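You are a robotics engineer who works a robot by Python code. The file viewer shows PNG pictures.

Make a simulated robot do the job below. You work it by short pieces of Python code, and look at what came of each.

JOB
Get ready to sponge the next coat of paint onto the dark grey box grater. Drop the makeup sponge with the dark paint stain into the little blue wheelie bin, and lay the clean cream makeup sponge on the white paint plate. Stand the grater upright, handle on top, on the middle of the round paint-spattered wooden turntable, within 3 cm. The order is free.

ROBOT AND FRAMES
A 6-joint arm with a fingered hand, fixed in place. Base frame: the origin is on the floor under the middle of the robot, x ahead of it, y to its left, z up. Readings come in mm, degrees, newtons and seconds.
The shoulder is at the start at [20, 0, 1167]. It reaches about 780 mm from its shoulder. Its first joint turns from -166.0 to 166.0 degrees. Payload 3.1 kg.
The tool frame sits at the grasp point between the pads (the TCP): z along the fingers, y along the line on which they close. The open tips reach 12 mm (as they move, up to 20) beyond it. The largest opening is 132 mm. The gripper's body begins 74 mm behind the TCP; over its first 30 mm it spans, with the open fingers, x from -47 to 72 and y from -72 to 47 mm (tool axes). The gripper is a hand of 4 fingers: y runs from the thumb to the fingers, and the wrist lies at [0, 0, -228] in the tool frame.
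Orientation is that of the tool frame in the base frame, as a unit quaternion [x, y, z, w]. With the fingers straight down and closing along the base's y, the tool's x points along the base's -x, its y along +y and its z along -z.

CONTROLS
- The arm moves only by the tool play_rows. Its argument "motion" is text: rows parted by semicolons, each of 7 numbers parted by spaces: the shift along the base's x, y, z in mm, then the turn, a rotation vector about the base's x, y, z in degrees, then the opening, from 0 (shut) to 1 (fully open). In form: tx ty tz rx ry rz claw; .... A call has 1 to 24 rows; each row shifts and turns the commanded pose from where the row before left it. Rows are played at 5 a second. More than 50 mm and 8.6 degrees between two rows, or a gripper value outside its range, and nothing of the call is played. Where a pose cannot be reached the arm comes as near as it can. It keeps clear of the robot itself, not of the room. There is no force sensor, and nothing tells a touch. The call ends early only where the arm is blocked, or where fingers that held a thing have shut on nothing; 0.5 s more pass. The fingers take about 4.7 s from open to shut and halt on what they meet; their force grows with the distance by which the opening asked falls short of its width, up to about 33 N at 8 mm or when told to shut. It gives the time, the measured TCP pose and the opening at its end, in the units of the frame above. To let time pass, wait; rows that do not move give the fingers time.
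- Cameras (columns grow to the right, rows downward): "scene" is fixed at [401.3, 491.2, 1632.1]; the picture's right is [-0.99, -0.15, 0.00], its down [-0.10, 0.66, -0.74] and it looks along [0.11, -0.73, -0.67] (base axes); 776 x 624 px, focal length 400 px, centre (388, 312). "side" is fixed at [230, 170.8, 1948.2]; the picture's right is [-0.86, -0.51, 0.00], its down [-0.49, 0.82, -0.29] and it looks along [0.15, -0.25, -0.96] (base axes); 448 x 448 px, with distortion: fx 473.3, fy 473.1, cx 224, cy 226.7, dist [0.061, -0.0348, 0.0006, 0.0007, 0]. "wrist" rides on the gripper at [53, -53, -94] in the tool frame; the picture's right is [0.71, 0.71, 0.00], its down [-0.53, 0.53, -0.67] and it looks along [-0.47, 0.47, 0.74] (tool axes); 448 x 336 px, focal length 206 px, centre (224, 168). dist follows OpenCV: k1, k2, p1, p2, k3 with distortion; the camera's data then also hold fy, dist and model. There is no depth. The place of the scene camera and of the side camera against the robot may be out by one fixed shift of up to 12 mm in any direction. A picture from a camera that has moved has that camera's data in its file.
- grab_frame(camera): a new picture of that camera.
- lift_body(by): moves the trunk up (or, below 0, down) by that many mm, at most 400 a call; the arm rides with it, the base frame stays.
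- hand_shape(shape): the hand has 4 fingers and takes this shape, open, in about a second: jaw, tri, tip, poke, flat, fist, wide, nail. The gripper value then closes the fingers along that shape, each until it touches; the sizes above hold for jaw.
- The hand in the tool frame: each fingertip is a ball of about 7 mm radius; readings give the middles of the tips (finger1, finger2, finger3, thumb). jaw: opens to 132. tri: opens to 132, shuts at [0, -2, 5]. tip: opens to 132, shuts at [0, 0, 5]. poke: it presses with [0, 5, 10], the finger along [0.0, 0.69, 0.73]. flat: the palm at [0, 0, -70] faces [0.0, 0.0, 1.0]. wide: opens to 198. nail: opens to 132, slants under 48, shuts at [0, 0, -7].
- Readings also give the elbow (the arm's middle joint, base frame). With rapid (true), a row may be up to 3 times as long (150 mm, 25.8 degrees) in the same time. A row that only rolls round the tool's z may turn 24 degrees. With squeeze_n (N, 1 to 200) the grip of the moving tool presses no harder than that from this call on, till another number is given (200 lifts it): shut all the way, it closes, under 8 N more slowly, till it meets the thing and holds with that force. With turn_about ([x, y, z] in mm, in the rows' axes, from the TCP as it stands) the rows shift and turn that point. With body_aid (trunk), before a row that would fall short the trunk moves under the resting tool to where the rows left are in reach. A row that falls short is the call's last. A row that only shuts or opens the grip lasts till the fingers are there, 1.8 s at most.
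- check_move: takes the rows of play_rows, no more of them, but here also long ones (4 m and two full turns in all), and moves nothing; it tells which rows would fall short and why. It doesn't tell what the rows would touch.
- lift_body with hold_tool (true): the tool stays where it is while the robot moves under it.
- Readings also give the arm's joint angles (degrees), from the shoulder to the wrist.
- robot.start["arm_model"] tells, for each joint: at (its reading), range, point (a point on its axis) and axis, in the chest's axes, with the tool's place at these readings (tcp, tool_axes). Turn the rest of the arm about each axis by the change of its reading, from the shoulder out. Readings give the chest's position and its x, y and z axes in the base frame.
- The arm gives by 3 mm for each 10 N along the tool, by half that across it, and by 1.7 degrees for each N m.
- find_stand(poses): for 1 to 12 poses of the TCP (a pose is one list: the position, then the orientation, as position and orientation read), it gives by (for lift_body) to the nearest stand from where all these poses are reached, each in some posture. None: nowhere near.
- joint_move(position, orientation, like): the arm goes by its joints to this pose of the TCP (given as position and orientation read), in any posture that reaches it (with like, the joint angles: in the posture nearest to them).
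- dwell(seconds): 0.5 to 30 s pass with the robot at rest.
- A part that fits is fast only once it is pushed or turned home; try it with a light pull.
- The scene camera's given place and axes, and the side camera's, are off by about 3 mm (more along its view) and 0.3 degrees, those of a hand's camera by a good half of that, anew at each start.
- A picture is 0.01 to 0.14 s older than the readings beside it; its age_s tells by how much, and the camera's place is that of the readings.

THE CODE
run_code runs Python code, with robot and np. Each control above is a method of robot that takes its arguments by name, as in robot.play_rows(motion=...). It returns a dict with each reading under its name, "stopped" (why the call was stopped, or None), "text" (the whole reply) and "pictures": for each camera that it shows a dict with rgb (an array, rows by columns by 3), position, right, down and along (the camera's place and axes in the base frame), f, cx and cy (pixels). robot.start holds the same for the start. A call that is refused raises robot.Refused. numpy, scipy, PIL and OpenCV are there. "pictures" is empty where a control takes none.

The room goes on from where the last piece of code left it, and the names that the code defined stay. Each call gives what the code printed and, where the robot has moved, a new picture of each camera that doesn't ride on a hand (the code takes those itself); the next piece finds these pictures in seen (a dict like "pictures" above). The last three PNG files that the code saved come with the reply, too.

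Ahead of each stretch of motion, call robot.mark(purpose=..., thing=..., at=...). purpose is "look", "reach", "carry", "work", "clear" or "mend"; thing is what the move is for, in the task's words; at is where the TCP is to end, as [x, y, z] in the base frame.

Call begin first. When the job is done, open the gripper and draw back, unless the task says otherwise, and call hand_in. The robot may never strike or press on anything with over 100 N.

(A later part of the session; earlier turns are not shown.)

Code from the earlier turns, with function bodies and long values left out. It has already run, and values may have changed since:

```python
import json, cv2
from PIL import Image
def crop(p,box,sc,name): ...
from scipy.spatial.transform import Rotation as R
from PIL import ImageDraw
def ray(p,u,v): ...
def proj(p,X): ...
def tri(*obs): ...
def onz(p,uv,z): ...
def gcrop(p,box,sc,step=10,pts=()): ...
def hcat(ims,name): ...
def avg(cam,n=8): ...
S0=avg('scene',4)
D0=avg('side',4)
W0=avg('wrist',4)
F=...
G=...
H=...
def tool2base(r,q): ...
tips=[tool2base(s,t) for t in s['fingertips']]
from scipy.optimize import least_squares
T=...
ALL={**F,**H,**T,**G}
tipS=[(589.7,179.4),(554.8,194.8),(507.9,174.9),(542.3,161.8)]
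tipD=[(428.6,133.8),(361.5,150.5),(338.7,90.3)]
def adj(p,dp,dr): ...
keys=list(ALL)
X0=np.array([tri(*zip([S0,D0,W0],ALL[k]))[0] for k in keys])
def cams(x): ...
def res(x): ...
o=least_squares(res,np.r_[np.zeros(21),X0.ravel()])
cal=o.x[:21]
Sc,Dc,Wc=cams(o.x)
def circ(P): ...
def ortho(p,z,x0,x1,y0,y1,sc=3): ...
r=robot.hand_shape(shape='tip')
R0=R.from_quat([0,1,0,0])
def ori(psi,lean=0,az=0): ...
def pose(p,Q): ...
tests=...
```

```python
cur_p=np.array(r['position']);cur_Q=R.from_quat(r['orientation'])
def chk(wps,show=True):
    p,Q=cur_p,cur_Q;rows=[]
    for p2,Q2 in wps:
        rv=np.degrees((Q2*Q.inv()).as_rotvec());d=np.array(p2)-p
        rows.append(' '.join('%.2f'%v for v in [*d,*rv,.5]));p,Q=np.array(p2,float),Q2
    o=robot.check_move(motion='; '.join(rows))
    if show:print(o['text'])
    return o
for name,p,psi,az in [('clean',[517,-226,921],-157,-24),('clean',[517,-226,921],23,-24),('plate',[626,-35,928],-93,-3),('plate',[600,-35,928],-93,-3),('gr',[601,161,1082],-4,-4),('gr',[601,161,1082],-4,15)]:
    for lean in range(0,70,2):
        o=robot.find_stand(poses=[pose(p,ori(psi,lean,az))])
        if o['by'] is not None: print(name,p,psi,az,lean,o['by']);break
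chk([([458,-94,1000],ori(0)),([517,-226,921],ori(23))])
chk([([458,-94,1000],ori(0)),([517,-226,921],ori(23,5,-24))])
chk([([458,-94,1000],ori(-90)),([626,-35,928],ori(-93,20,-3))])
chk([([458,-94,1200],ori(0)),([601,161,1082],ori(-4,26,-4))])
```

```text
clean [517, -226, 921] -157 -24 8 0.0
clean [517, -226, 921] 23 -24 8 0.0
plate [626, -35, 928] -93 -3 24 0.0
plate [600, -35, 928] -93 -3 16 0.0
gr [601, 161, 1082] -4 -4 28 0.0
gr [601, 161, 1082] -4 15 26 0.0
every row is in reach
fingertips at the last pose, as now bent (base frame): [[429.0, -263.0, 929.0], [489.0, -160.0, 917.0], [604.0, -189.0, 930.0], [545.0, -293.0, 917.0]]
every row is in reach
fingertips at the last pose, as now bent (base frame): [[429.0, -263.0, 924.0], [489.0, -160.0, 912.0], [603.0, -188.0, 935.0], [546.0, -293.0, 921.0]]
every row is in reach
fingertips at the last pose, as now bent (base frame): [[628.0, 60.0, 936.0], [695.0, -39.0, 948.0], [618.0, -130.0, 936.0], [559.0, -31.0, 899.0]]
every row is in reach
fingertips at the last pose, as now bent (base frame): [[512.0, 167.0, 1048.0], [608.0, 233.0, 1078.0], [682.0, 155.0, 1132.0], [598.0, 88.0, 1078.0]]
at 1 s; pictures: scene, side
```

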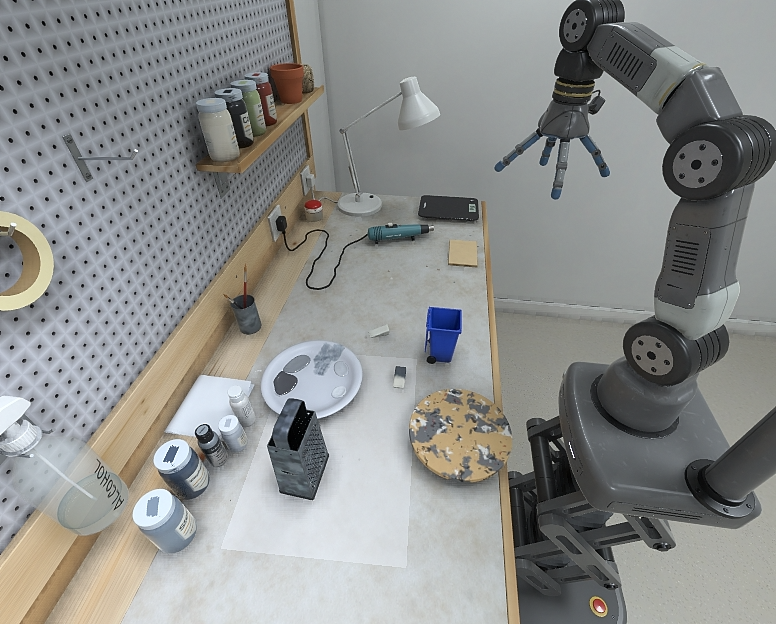

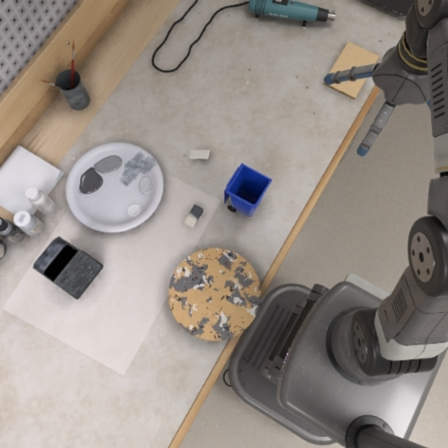

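```python
from scipy.interpolate import BSpline
cur_p=np.array([208.2,-264.0,1317.0]);cur_Q=R.from_quat(r['orientation']);cur_c=1.0
def sm(t): t=np.clip(t,0,1);return t*t*(3-2*t)
def ramp(t,e=.25):
    t=np.clip(t,0,1);v=1/(1-e)
    return np.where(t<e,v*t*t/(2*e),np.where(t>1-e,1-v*(1-t)**2/(2*e),v*(t-e/2)))
def plan(ctrl,Q2=None,c2=None,rot=(0,1),cl=(0,1),vmax=42,wmax=8.2,nmin=3):
    Q2=cur_Q if Q2 is None else Q2;c2=cur_c if c2 is None else c2
    C=np.array([cur_p]+list(ctrl),float);k=min(3,len(C)-1)
    kn=np.r_[np.zeros(k),np.linspace(0,1,len(C)-k+1),np.ones(k)]
    Pp=BSpline(kn,C,k)(np.linspace(0,1,600));L=np.r_[0,np.cumsum(np.linalg.norm(np.diff(Pp,axis=0),axis=1))]
    rv=(Q2*cur_Q.inv()).as_rotvec()
    for n in range(nmin,100):
        t=np.arange(n+1)/n;sL=ramp(t)*L[-1]
        P=np.stack([np.interp(sL,L,Pp[:,i]) for i in range(3)],1)
        a=ramp((t-rot[0])/(rot[1]-rot[0]),.15)
        if np.linalg.norm(np.diff(P,axis=0),axis=1).max()<=vmax and np.diff(a).max()*np.degrees(np.linalg.norm(rv))<=wmax:break
    c=cur_c+(c2-cur_c)*np.clip((t-cl[0])/(cl[1]-cl[0]),0,1)
    return [(P[i],R.from_rotvec(rv*a[i])*cur_Q,c[i]) for i in range(1,n+1)]
def rows(path):
    p,Q=cur_p,cur_Q;o=[]
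    for p2,Q2,c in path:
        o.append(' '.join('%.3f'%v for v in [*(p2-p),*np.degrees((Q2*Q.inv()).as_rotvec()),c]));p,Q=p2,Q2
    return '; '.join(o)
def play(path,**kw):
    global cur_p,cur_Q,cur_c,r
    r=robot.play_rows(motion=rows(path),**kw)
    cur_p,cur_Q,cur_c=path[-1]
    print(r['text']);print('stopped',r['stopped'],'err',(np.array(r['position'])-cur_p).round(1),np.degrees((R.from_quat(r['orientation'])*cur_Q.inv()).as_rotvec()).round(2))
    print('tips',[tool2base(r,t).round(1).tolist() for t in r['fingertips']])
    return r
OBS={'bin':([330,-212,901],[420,-134,1020]),'grater':([570,113,901],[642,209,1094]),'tt':([223,-53,901],[423,147,931])}
def handpts(c):
    o=[];h=c*66+7
    for tip in ([95,0,-8],[-95,0,-8],[0,h,10],[0,-h,10]):
        tip=np.array(tip,float);b=np.r_[np.sign(tip[:2])*37,-80]
        o+=[(tip+(b-tip)*f,10) for f in np.linspace(0,1,8)]
    o+=[(np.array([0,0,z]),48) for z in(-115,-150,-190,-228)]+[(np.array([53,-53,-98]),25)]
    return o
def clear(path):
    out={}
    for k,(lo,hi) in OBS.items():
        m=[]
        for p,Q,c in path:
            m.append(min(np.linalg.norm((X:=p+Q.apply(q))-np.clip(X,lo,hi))-rad for q,rad in handpts(c)))
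        out[k]=(round(min(m)),int(np.argmin(m)))
    print(len(path),'rows',out);return out
def wrist():
    return adj(avg('wrist',3),np.zeros(3),np.zeros(3))
def fixed():
    return adj(avg('scene',3),cal[0:3]+cal[3:6],cal[6:9]),adj(avg('side',3),cal[0:3]+cal[9:12],cal[12:15])
path=plan([[400,-133,1250],[458,-94,1150],[458,-94,1060],[458,-94,970]],ori(-90),0.38,rot=(0,.85),cl=(0,.9))
cc=clear(path);ck=robot.check_move(motion=rows(path));print(ck['text'])
if min(v[0] for v in cc.values())>12 and 'every row' in ck['text']:
    play(path)
    W1=wrist()
    dp=[[469.5,-106.2,918.6],[445.7,-105.9,920.2],[445.9,-58.6,902.5],[469.7,-59.3,901]]
    gcrop(W1,(130,70,330,240),5,pts=dp+[tool2base(r,t) for t in r['fingertips']]).save('a.png')
    Image.fromarray(W1['rgb']).resize((896,672)).save('b.png')
```

```text
17 rows {'bin': (28, 14), 'grater': (148, 16), 'tt': (40, 16)}
every row is in reach
fingertips at the last pose, as now bent (base frame): [[458.0, 1.0, 979.0], [530.0, -94.0, 966.0], [458.0, -189.0, 979.0], [385.0, -94.0, 966.0]]
time: 5.4
position: [457.1, -95.0, 971.8]
orientation: [0.708, 0.706, -0.002, -0.002]
opening: 50.2
shape: tip
fingertips: [[94.8, -0.2, -7.8], [-0.3, 30.8, 4.6], [-95.3, -0.2, -7.7], [-0.4, -30.9, 4.2]]
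joint angles: [12.1, 43.8, 0.0, 84.3, -0.2, 52.1, -12.0]
elbow: [232.3, -48.1, 1343.5]
joints allow a turn about the tool's z of: [180.0, -160.0]
trunk travel left (down, up): [-292.0, 94.0]
chest position: [1.9, 0.6, 1166.9]
chest axes: [[1.0, 0.0, -0.0013], [0.0, 1.0, -0.0005], [0.0013, 0.0005, 1.0]]
stopped None err [-0.9 -1.   1.8] [ 0.    0.32 -0.16]
tips [[457.2, -0.2, 979.6], [487.9, -95.4, 967.0], [456.7, -190.3, 979.5], [426.2, -95.3, 967.8]]
at 5 s; pictures: scene, side, a.png, b.png
```

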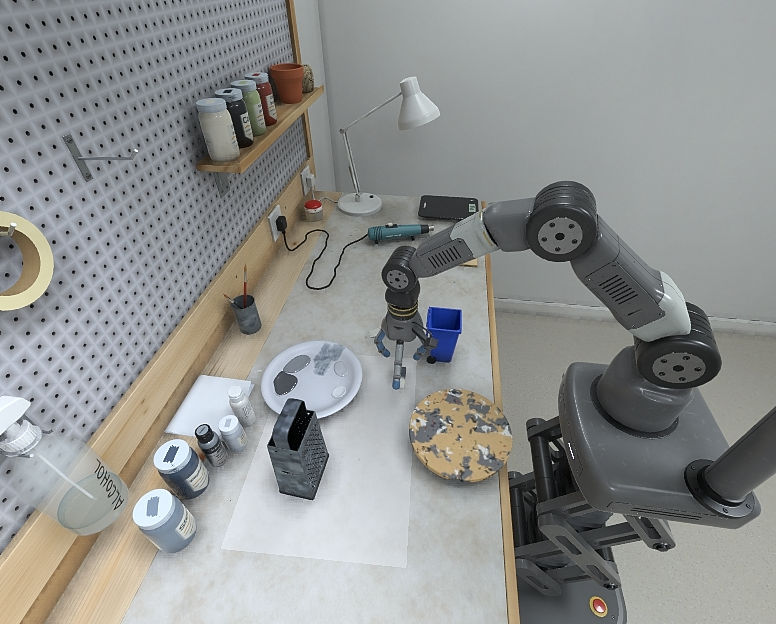

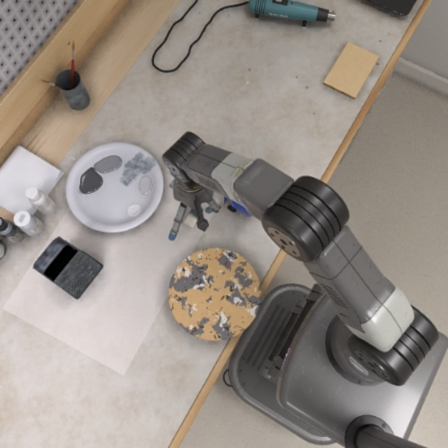

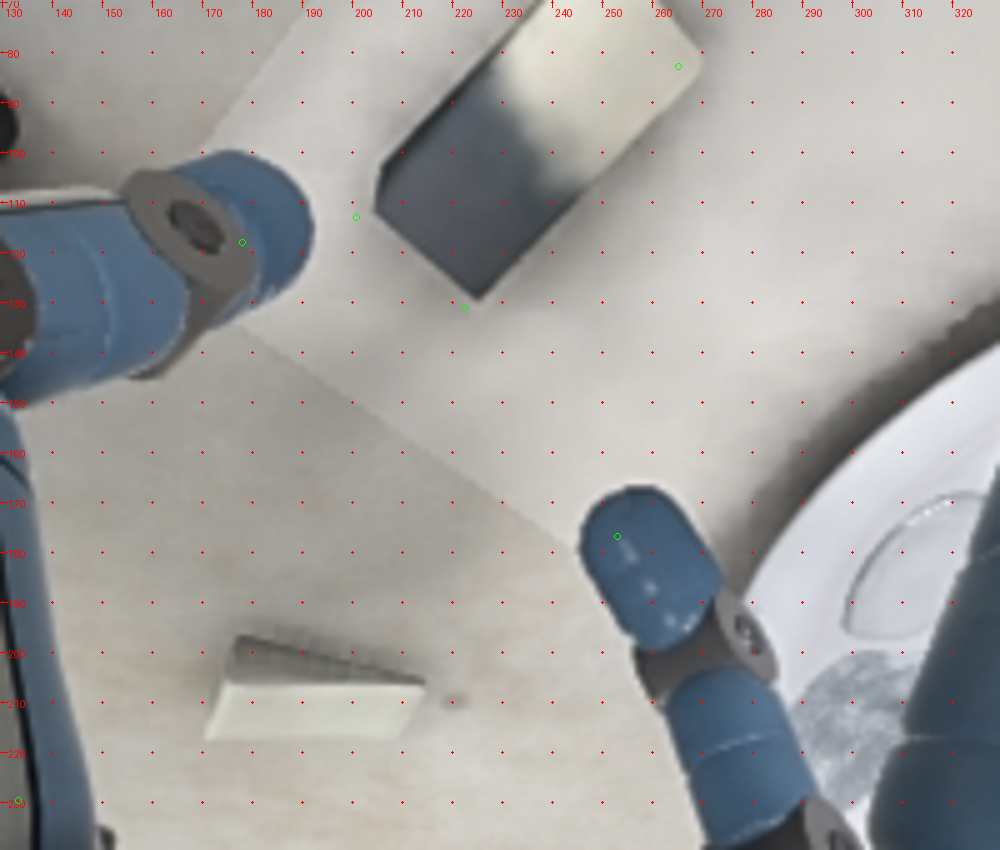

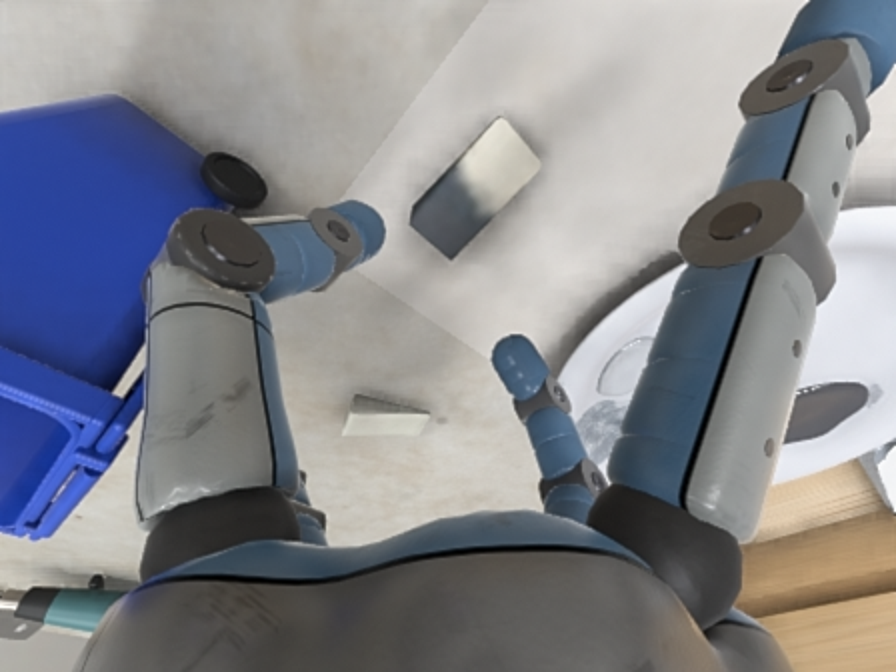

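```python
W1raw=avg('wrist',3);r1=r
hcat([gcrop(W1,(195,50,280,140),8),gcrop(W1,(160,185,230,230),10)],'a.png')
obs1={'dirty far -x':(204.6,112),'dirty far +x':(225.2,129.8),'dirty near +x':(270.5,81),'dirty near -x':(250.3,57.3),
'clean thick near':(174.5,205.3),'clean thick far':(170.3,217.3),'clean thin near':(214.7,206.7),'clean thin far':(209,216.8)}
def wadj(p,x):
    M=np.stack([p['right'],p['down'],p['along']],1);return adj(p,M@x[15:18],M@x[18:21])
def cams(x): return [adj(S0,x[0:3]+x[3:6],x[6:9]),adj(D0,x[0:3]+x[9:12],x[12:15]),wadj(W0,x)]
def res2(x):
    X=dict(zip(keys,x[21:].reshape(-1,3)));c=wadj(W1raw,x)
    return np.r_[res(x),np.concatenate([(proj(c,X[k])-uv)/.6 for k,uv in obs1.items()])]
o=least_squares(res2,np.r_[np.zeros(21),X0.ravel()])
cal=o.x[:21];print(cal.reshape(-1,3).round(2),o.cost,len(o.fun))
XX=dict(zip(keys,o.x[21:].reshape(-1,3)))
for k,Xi in XX.items():print(k,Xi.round(1))
Sc,Dc,Wc=cams(o.x);W1=wadj(W1raw,cal)
def wrist(): return wadj(avg('wrist',3),cal)
for z in (897,899,901,903): print(z,onz(W1,(177,196.3),z),onz(W1,(205.7,102.5),z))
print([proj(W1,tool2base(r,t)) for t in r['fingertips']])
hcat([ortho(Dc,901,410,550,-170,-30,4),ortho(Sc,901,410,550,-170,-30,4),ortho(W1,901,410,550,-170,-30,4)],'b.png')
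```

```text
[[-4.77  3.21 -2.37]
 [ 1.94 -0.67 -1.62]
 [-0.01 -0.41 -0.13]
 [-3.14  1.47  1.03]
 [ 0.15 -0.2   0.1 ]
 [ 0.38  0.18  0.64]
 [-0.05  0.27  0.08]] 22.122856830975774 187
bin far +x [ 409.4 -208.  1017.2]
bin far -x [ 334.8 -206.5 1018.5]
bin near -x [ 334.9 -134.8 1016.3]
bin near +x [ 408.7 -133.8 1017.1]
clean thick far [ 513.2 -240.4  915.9]
clean thick near [ 504.2 -218.7  914.5]
clean thin near [ 549.7 -199.2  902.5]
clean thin far [ 558.5 -220.9  902.4]
gr bot -x -y [574.2 121.6 899.4]
gr bot -x +y [579.9 212.8 900. ]
gr top -x -y [ 581.4  128.4 1055. ]
gr top -x +y [ 586.8  202.1 1052.6]
tt dark [409.8  41.3 929. ]
tt white [274.9  38.9 928.5]
tt mid [327.6  67.6 929.1]
tt grey [326.3  42.2 929.4]
tt w2 [395.   -4.3 928.9]
tt d2 [340.3 -39.9 929.5]
tt d3 [304.7  49.5 928.5]
tt w3 [331.  136.4 928.7]
dirty far +x [ 472.5 -104.3  916.2]
dirty far -x [ 448.7 -103.3  919. ]
dirty near -x [448.7 -55.5 901.4]
dirty near +x [472.5 -55.2 901.5]
897 [ 506.6 -222.6  897. ] [ 449.9 -105.4  897. ]
899 [ 505.4 -220.4  899. ] [ 449.4 -104.7  899. ]
901 [ 504.2 -218.3  901. ] [ 448.9 -103.9  901. ]
903 [ 503.  -216.1  903. ] [ 448.4 -103.1  903. ]
[array([417.10241837,  11.4113731 ]), array([251.55870441, 176.38769329]), array([131.25946578, 229.7445473 ]), array([175.91083593, 117.18315938])]
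at 5 s; pictures: a.png, b.png
```

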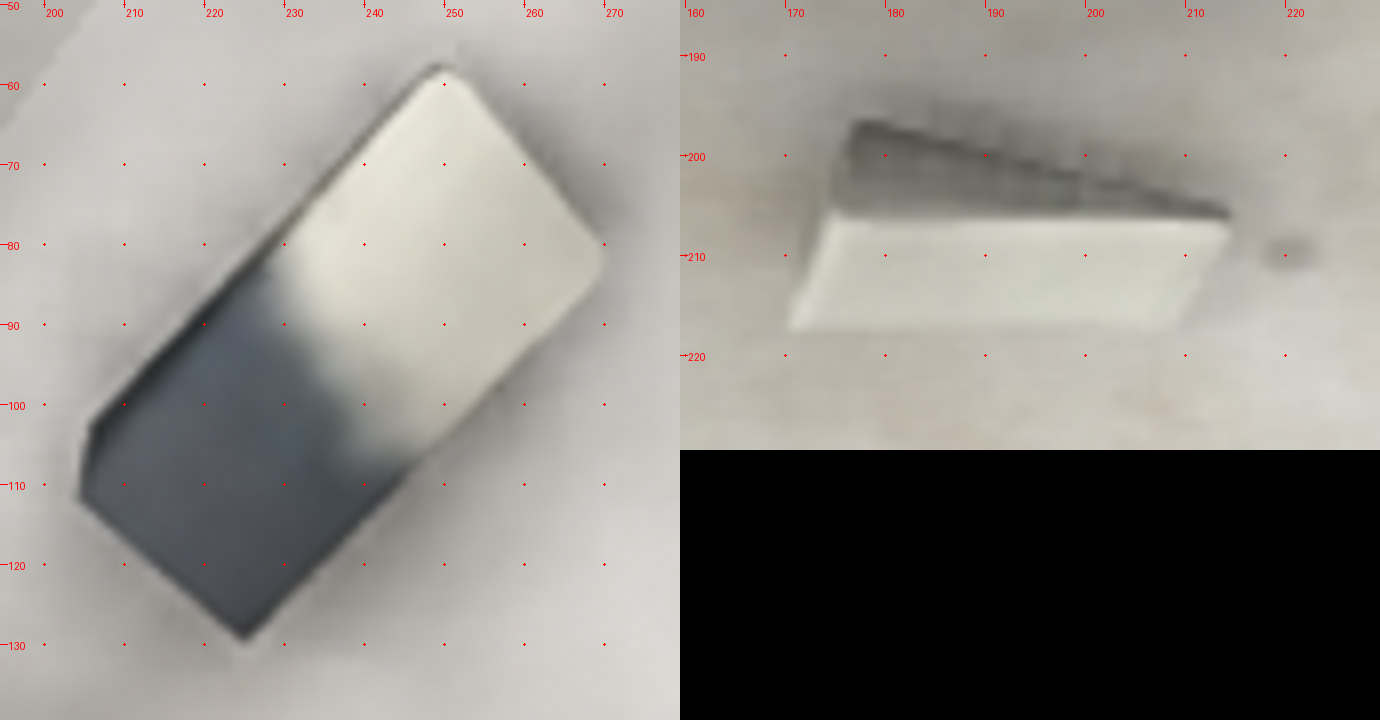

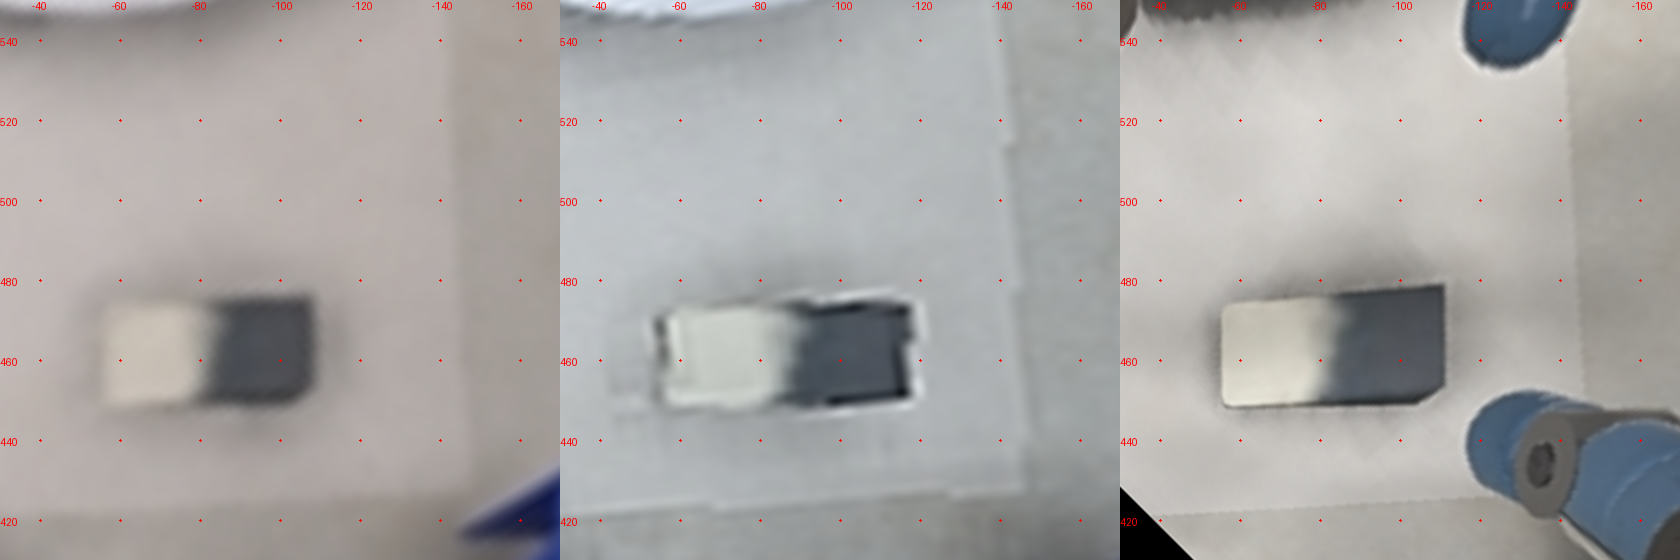

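```python
robot.mark(purpose='reach',thing='makeup sponge with the dark paint stain',at=[461,-92,912.5])
path=plan([[461,-92,945],[461,-92,912.5]],c2=.31,vmax=18)
clear(path);play(path)
W=wrist();gcrop(W,(140,60,330,220),5,pts=[tool2base(r,t) for t in r['fingertips']]+[XX[k] for k in G]).save('a.png')
```

```text
5 rows {'bin': (11, 4), 'grater': (145, 4), 'tt': (28, 3)}
time: 6.9
position: [460.1, -92.8, 912.9]
orientation: [0.708, 0.706, -0.002, -0.002]
opening: 40.1
shape: tip
fingertips: [[96.4, -0.1, -9.6], [-0.5, 27.0, 6.1], [-91.0, 0.0, -6.5], [0.4, -26.2, 5.3]]
joint angles: [11.8, 51.5, 0.0, 83.9, -0.2, 44.8, -11.6]
elbow: [250.6, -47.7, 1309.9]
joints allow a turn about the tool's z of: [180.0, -160.0]
trunk travel left (down, up): [-292.0, 94.0]
chest position: [2.0, 0.6, 1166.9]
chest axes: [[1.0, 0.0, -0.0014], [0.0, 1.0, -0.0005], [0.0014, 0.0005, 1.0]]
stopped None err [-0.9 -0.8  0.4] [ 0.    0.32 -0.16]
tips [[460.3, 3.6, 922.5], [487.1, -93.4, 906.6], [459.9, -183.8, 919.4], [433.9, -92.3, 907.7]]
at 7 s; pictures: scene, side, a.png
```

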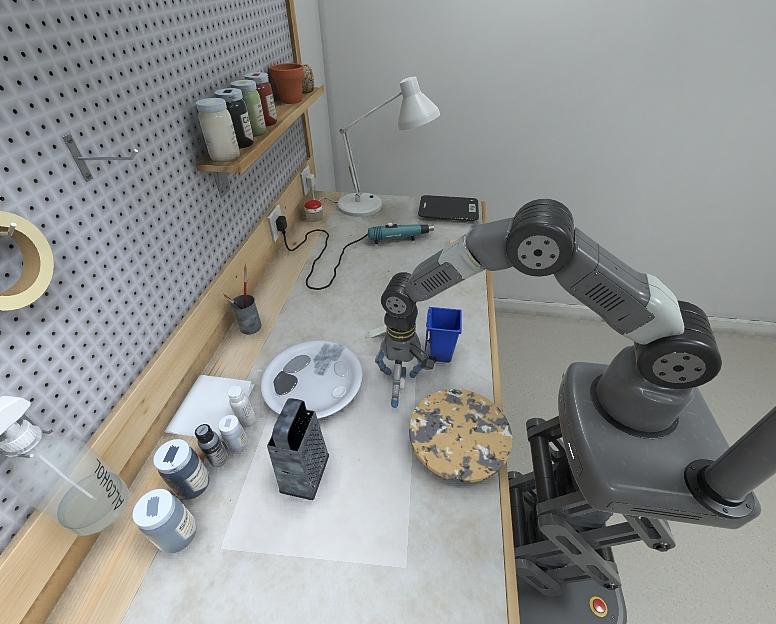

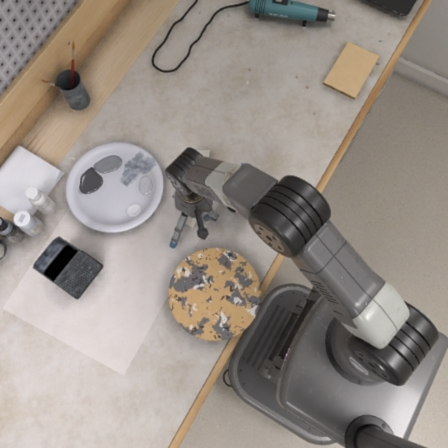

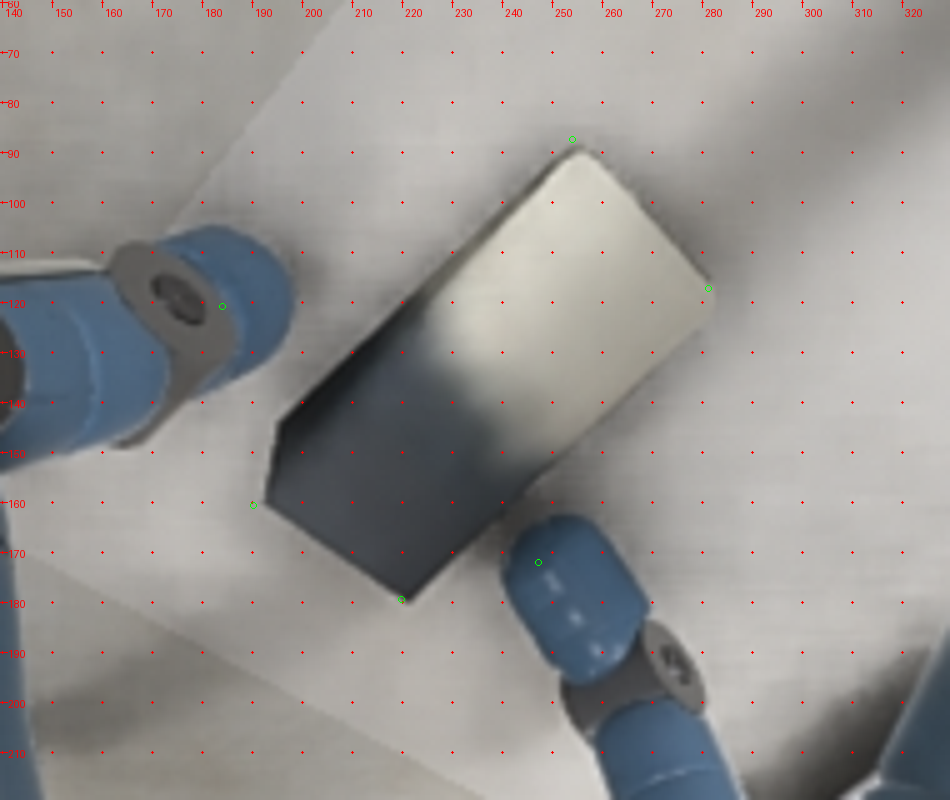

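```python
play([(cur_p,cur_Q,0.0)],squeeze_n=5)
W=wrist();gcrop(W,(140,60,330,220),5,pts=[tool2base(r,t) for t in r['fingertips']]).save('a.png')
```

```text
time: 9.2
position: [461.1, -91.0, 913.9]
orientation: [0.708, 0.706, -0.002, -0.002]
opening: 1.3
shape: tip
fingertips: [[89.1, -0.5, -5.6], [-1.3, 13.2, 6.0], [-88.8, -0.3, -3.3], [0.6, -3.8, 6.0]]
joint angles: [11.8, 51.4, 0.0, 84.0, -0.2, 44.8, -11.7]
elbow: [250.6, -47.7, 1309.9]
joints allow a turn about the tool's z of: [180.0, -160.0]
trunk travel left (down, up): [-292.0, 94.0]
chest position: [1.9, 0.6, 1166.9]
chest axes: [[1.0, 0.0, -0.0013], [0.0, 1.0, -0.0005], [0.0013, 0.0005, 1.0]]
stopped None err [0.1 1.  1.4] [ 0.    0.32 -0.16]
tips [[460.9, -1.9, 919.5], [474.3, -92.3, 907.8], [460.6, -179.8, 917.2], [457.3, -90.4, 907.9]]
at 9 s; pictures: scene, side, a.png
```

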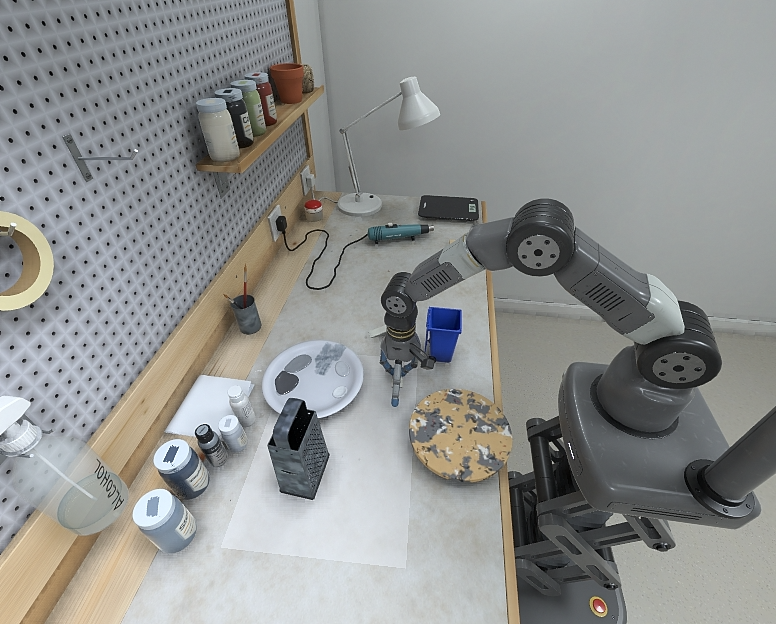

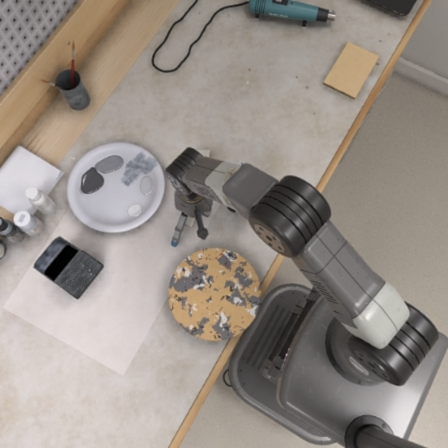

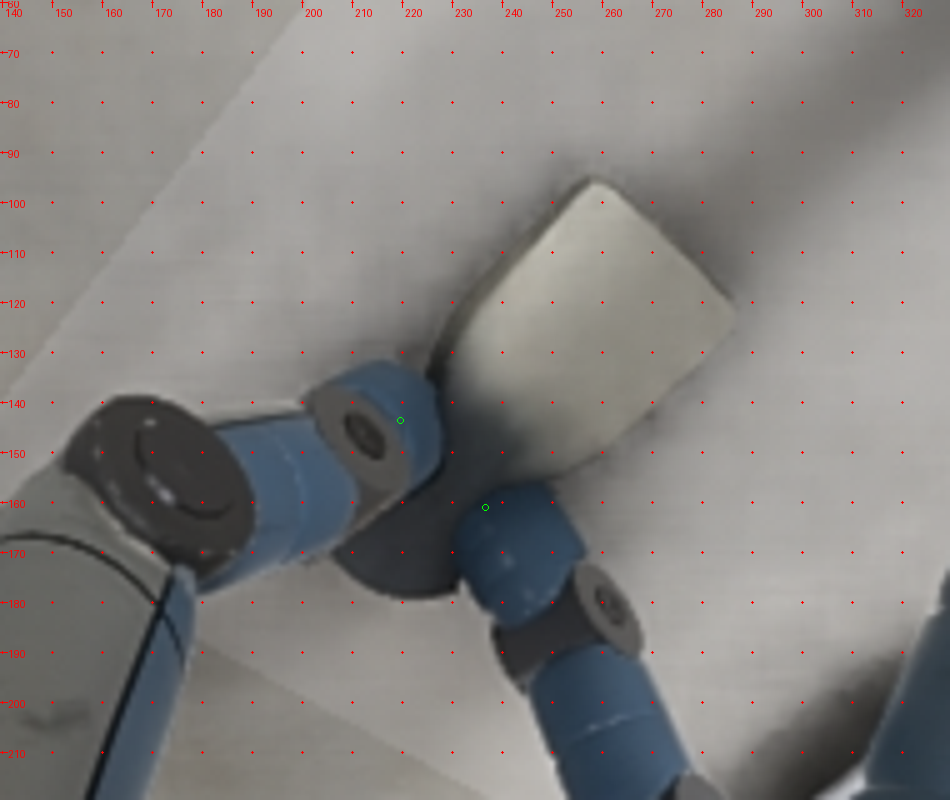

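```python
robot.mark(purpose='carry',thing='makeup sponge with the dark paint stain',at=[361,-175,1035])
path=plan([[462,-91,1000]],vmax=24)
clear(path);play(path)
W=wrist();gcrop(W,(0,0,448,336),2,step=50,pts=[XX[k] for k in F]).save('a.png')
S,D=fixed();hcat([gcrop(S,(360,300,470,400),6),ortho(D,901,400,800,-260,100,2)],'b.png')
```

```text
5 rows {'bin': (13, 0), 'grater': (143, 4), 'tt': (28, 0)}
time: 10.7
position: [461.1, -89.6, 1000.7]
orientation: [0.708, 0.706, -0.002, -0.002]
opening: 0.9
shape: tip
fingertips: [[81.0, -0.1, 1.7], [-1.3, 13.2, 6.0], [-78.8, -0.2, 2.2], [0.6, -3.8, 6.0]]
joint angles: [11.6, 41.1, 0.0, 82.5, -0.2, 56.7, -11.4]
elbow: [223.6, -41.6, 1353.7]
joints allow a turn about the tool's z of: [180.0, -160.0]
trunk travel left (down, up): [-292.0, 94.0]
chest position: [2.0, 0.5, 1166.9]
chest axes: [[1.0, 0.0, -0.0014], [0.0, 1.0, -0.0005], [0.0014, 0.0005, 1.0]]
stopped None err [-0.9  1.4  0.7] [ 0.    0.32 -0.16]
tips [[461.2, -8.6, 999.0], [474.3, -90.9, 994.6], [460.7, -168.4, 998.5], [457.3, -89.0, 994.7]]
at 11 s; pictures: scene, side, a.png, b.png
```

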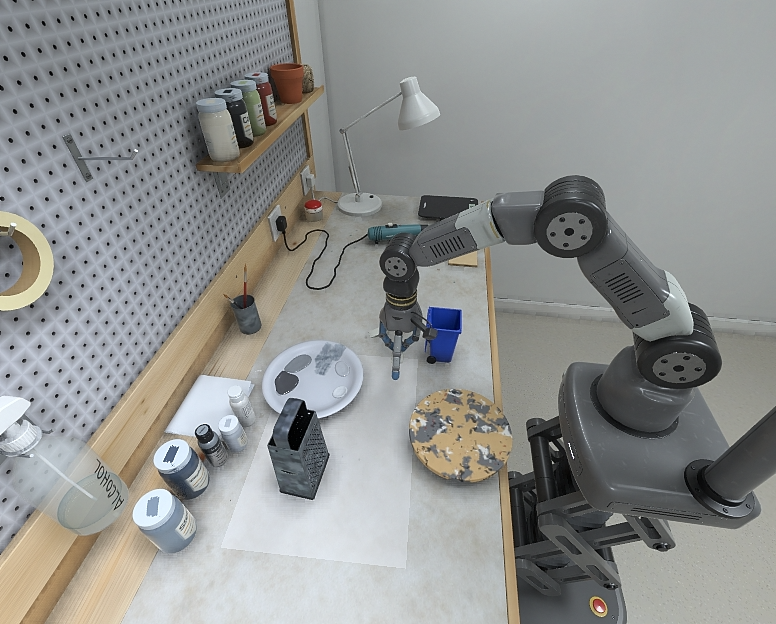

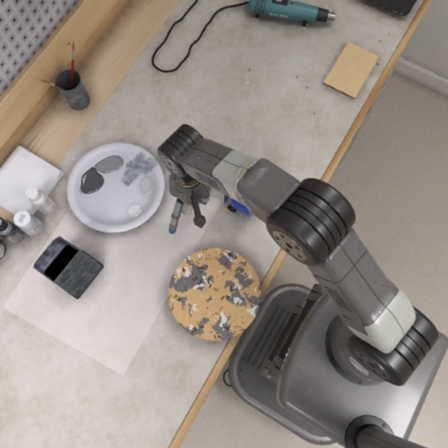

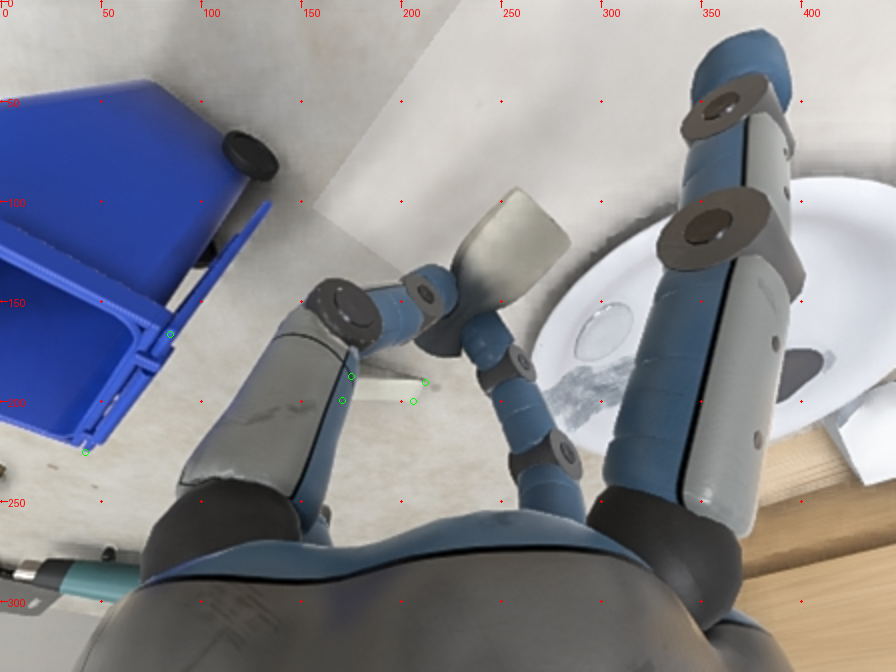

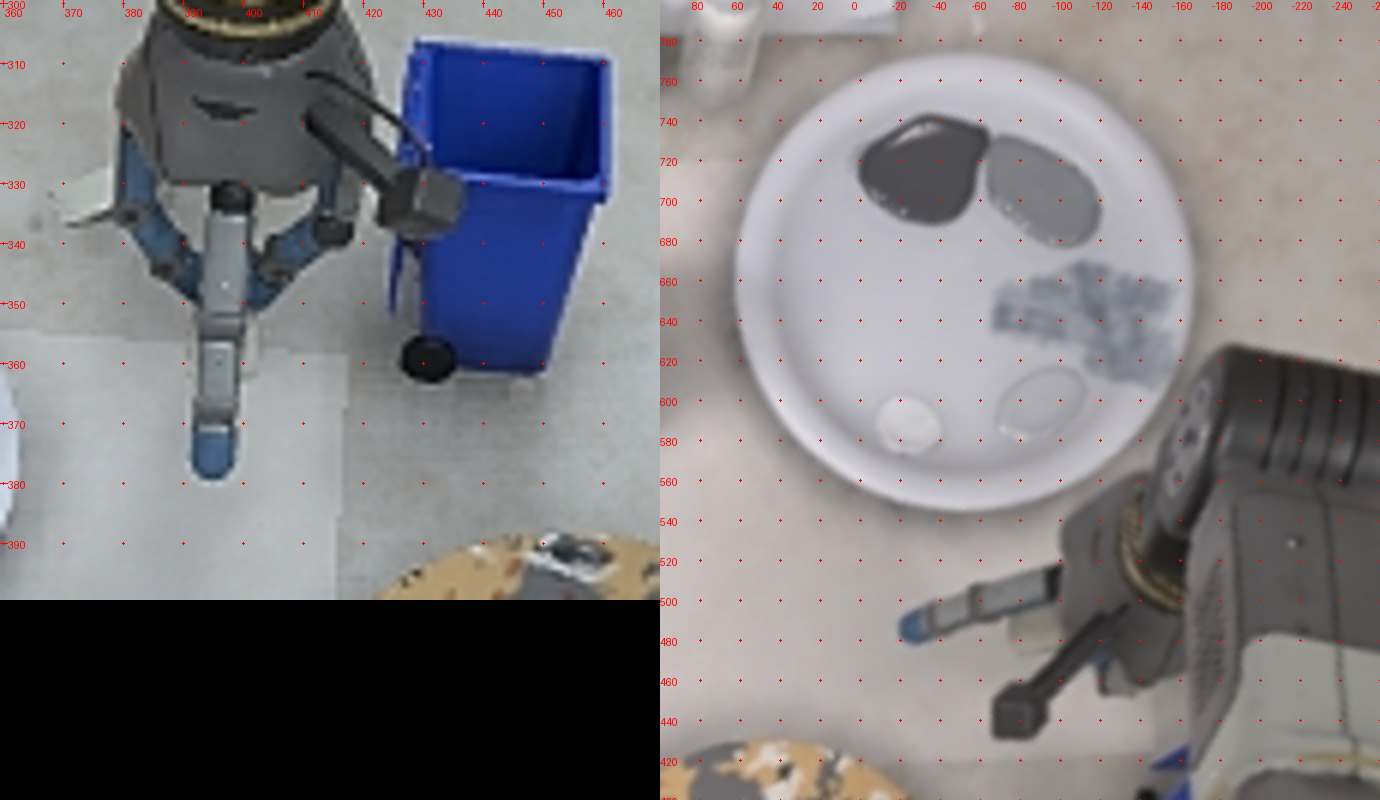

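```python
W2=W
def handpts(c):
    o=[];h=c*66+7
    for tip,kn in (([88,0,0],[62,0,-40]),([-88,0,0],[-62,0,-40]),([0,h,6],[0,max(45,h*.45+38),-35]),([0,-h,6],[0,-max(45,h*.45+38),-35])):
        tip=np.array(tip,float);kn=np.array(kn,float);b=np.r_[np.sign(tip[:2])*37,-80]
        o+=[(tip+(kn-tip)*f,9) for f in np.linspace(0,1,5)]+[(b+(kn-b)*f,10) for f in np.linspace(0,1,4)]
    o+=[(np.array([0,0,z]),48) for z in(-115,-150,-190,-228)]+[(np.array([53,-53,-98]),25)]
    return o
path=plan([[462,-91,1065],[400,-140,1075],[361,-175,1072],[361,-175,1033]],ori(-135),rot=(.2,.9),vmax=28)
cc=clear(path[:-2]);ck=robot.check_move(motion=rows(path));print(ck['text'])
if min(v[0] for v in cc.values())>10 and 'every row' in ck['text']:
    play(path)
    W=wrist();gcrop(W,(100,20,350,240),4,step=50,pts=[XX[k] for k in F]).save('a.png')
    S,D=fixed();hcat([gcrop(S,(400,260,500,370),6),ortho(W,1018,310,430,-230,-110,6)],'b.png')
```

```text
8 rows {'bin': (19, 7), 'grater': (150, 0), 'tt': (75, 0)}
every row is in reach
fingertips at the last pose, as now bent (base frame): [[418.0, -118.0, 1032.0], [370.0, -184.0, 1028.0], [305.0, -231.0, 1032.0], [358.0, -172.0, 1028.0]]
time: 12.9
position: [360.7, -176.0, 1033.8]
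orientation: [0.924, 0.384, -0.003, -0.001]
opening: 0.9
shape: tip
fingertips: [[81.0, -0.1, 1.7], [-1.3, 13.2, 6.0], [-78.8, -0.2, 2.2], [0.6, -3.8, 6.0]]
joint angles: [27.4, 25.3, 0.0, 102.0, 0.0, 53.0, 17.6]
elbow: [150.9, -71.3, 1399.7]
joints allow a turn about the tool's z of: [150.0, -190.0]
trunk travel left (down, up): [-292.0, 94.0]
chest position: [1.7, 0.3, 1166.9]
chest axes: [[1.0, 0.0, -0.0011], [0.0, 1.0, -0.0003], [0.0011, 0.0003, 1.0]]
stopped None err [-0.3 -1.   0.8] [-0.03  0.36  0.13]
tips [[417.8, -118.5, 1031.7], [369.1, -186.2, 1027.8], [305.0, -231.7, 1032.0], [358.4, -172.9, 1027.8]]
at 13 s; pictures: scene, side, a.png, b.png
```

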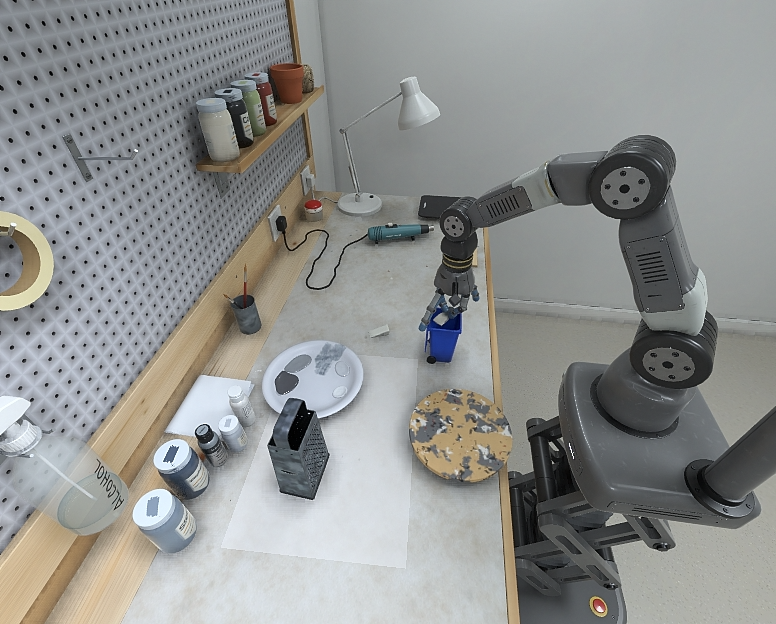

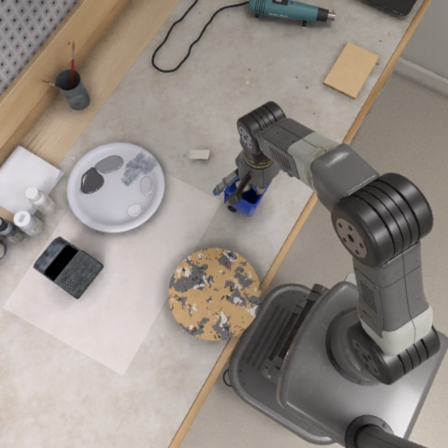

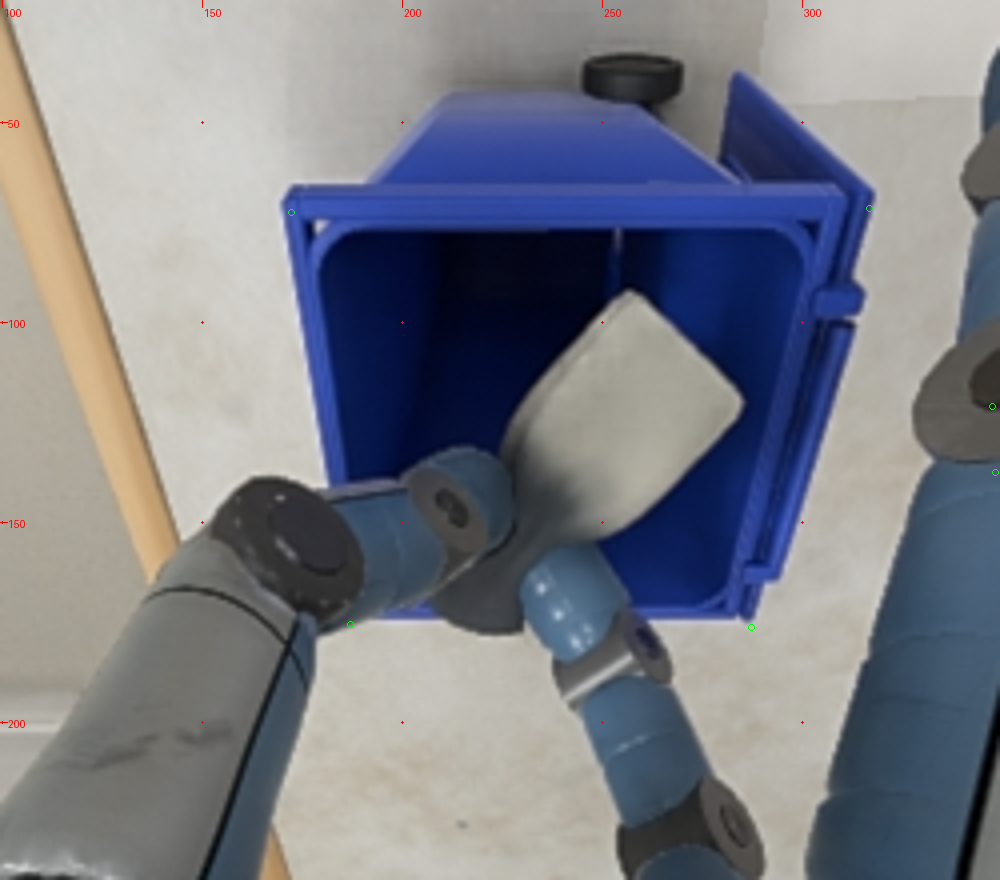

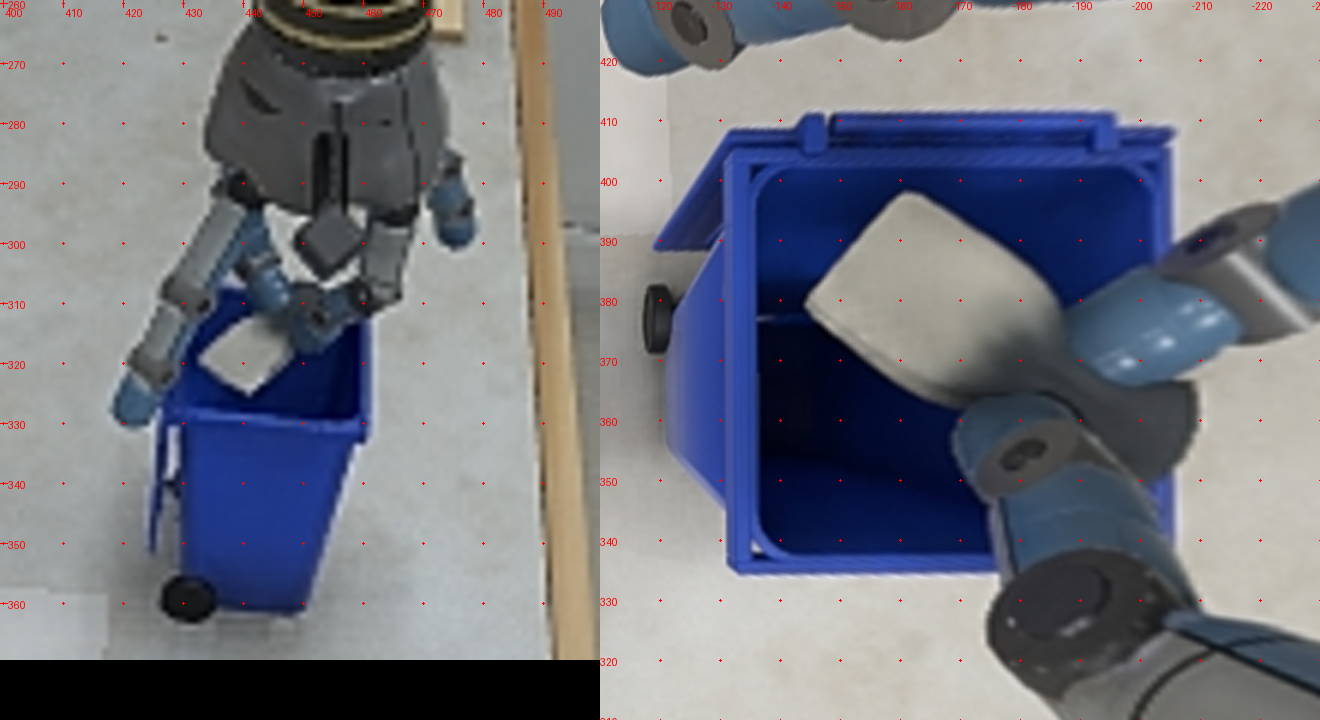

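```python
robot.mark(purpose='clear',thing='makeup sponge with the dark paint stain',at=[361,-175,1033])
play([(cur_p,cur_Q,0.32)],squeeze_n=10)
W=wrist();im=dict(W);im['rgb']=(255*(W['rgb']/255.)**.55).astype(np.uint8);gcrop(im,(0,0,448,336),3,step=50).save('a.png')
```

```text
time: 14.2
position: [361.0, -175.9, 1034.3]
orientation: [0.923, 0.384, -0.002, -0.001]
opening: 43.9
shape: tip
fingertips: [[95.7, -0.1, -9.4], [-0.4, 28.0, 5.1], [-97.5, 0.4, -9.9], [0.4, -27.8, 5.4]]
joint angles: [27.3, 25.3, 0.0, 101.9, 0.0, 53.0, 17.5]
elbow: [150.9, -71.3, 1399.7]
joints allow a turn about the tool's z of: [150.0, -190.0]
trunk travel left (down, up): [-292.0, 94.0]
chest position: [1.6, 0.3, 1166.9]
chest axes: [[1.0, 0.0, -0.001], [0.0, 1.0, -0.0003], [0.001, 0.0003, 1.0]]
stopped None err [ 0.  -0.9  1.3] [0.02 0.26 0.18]
tips [[428.4, -108.0, 1043.4], [380.6, -195.9, 1029.1], [292.6, -245.3, 1044.5], [341.5, -156.0, 1029.0]]
at 14 s; pictures: scene, side, a.png
```

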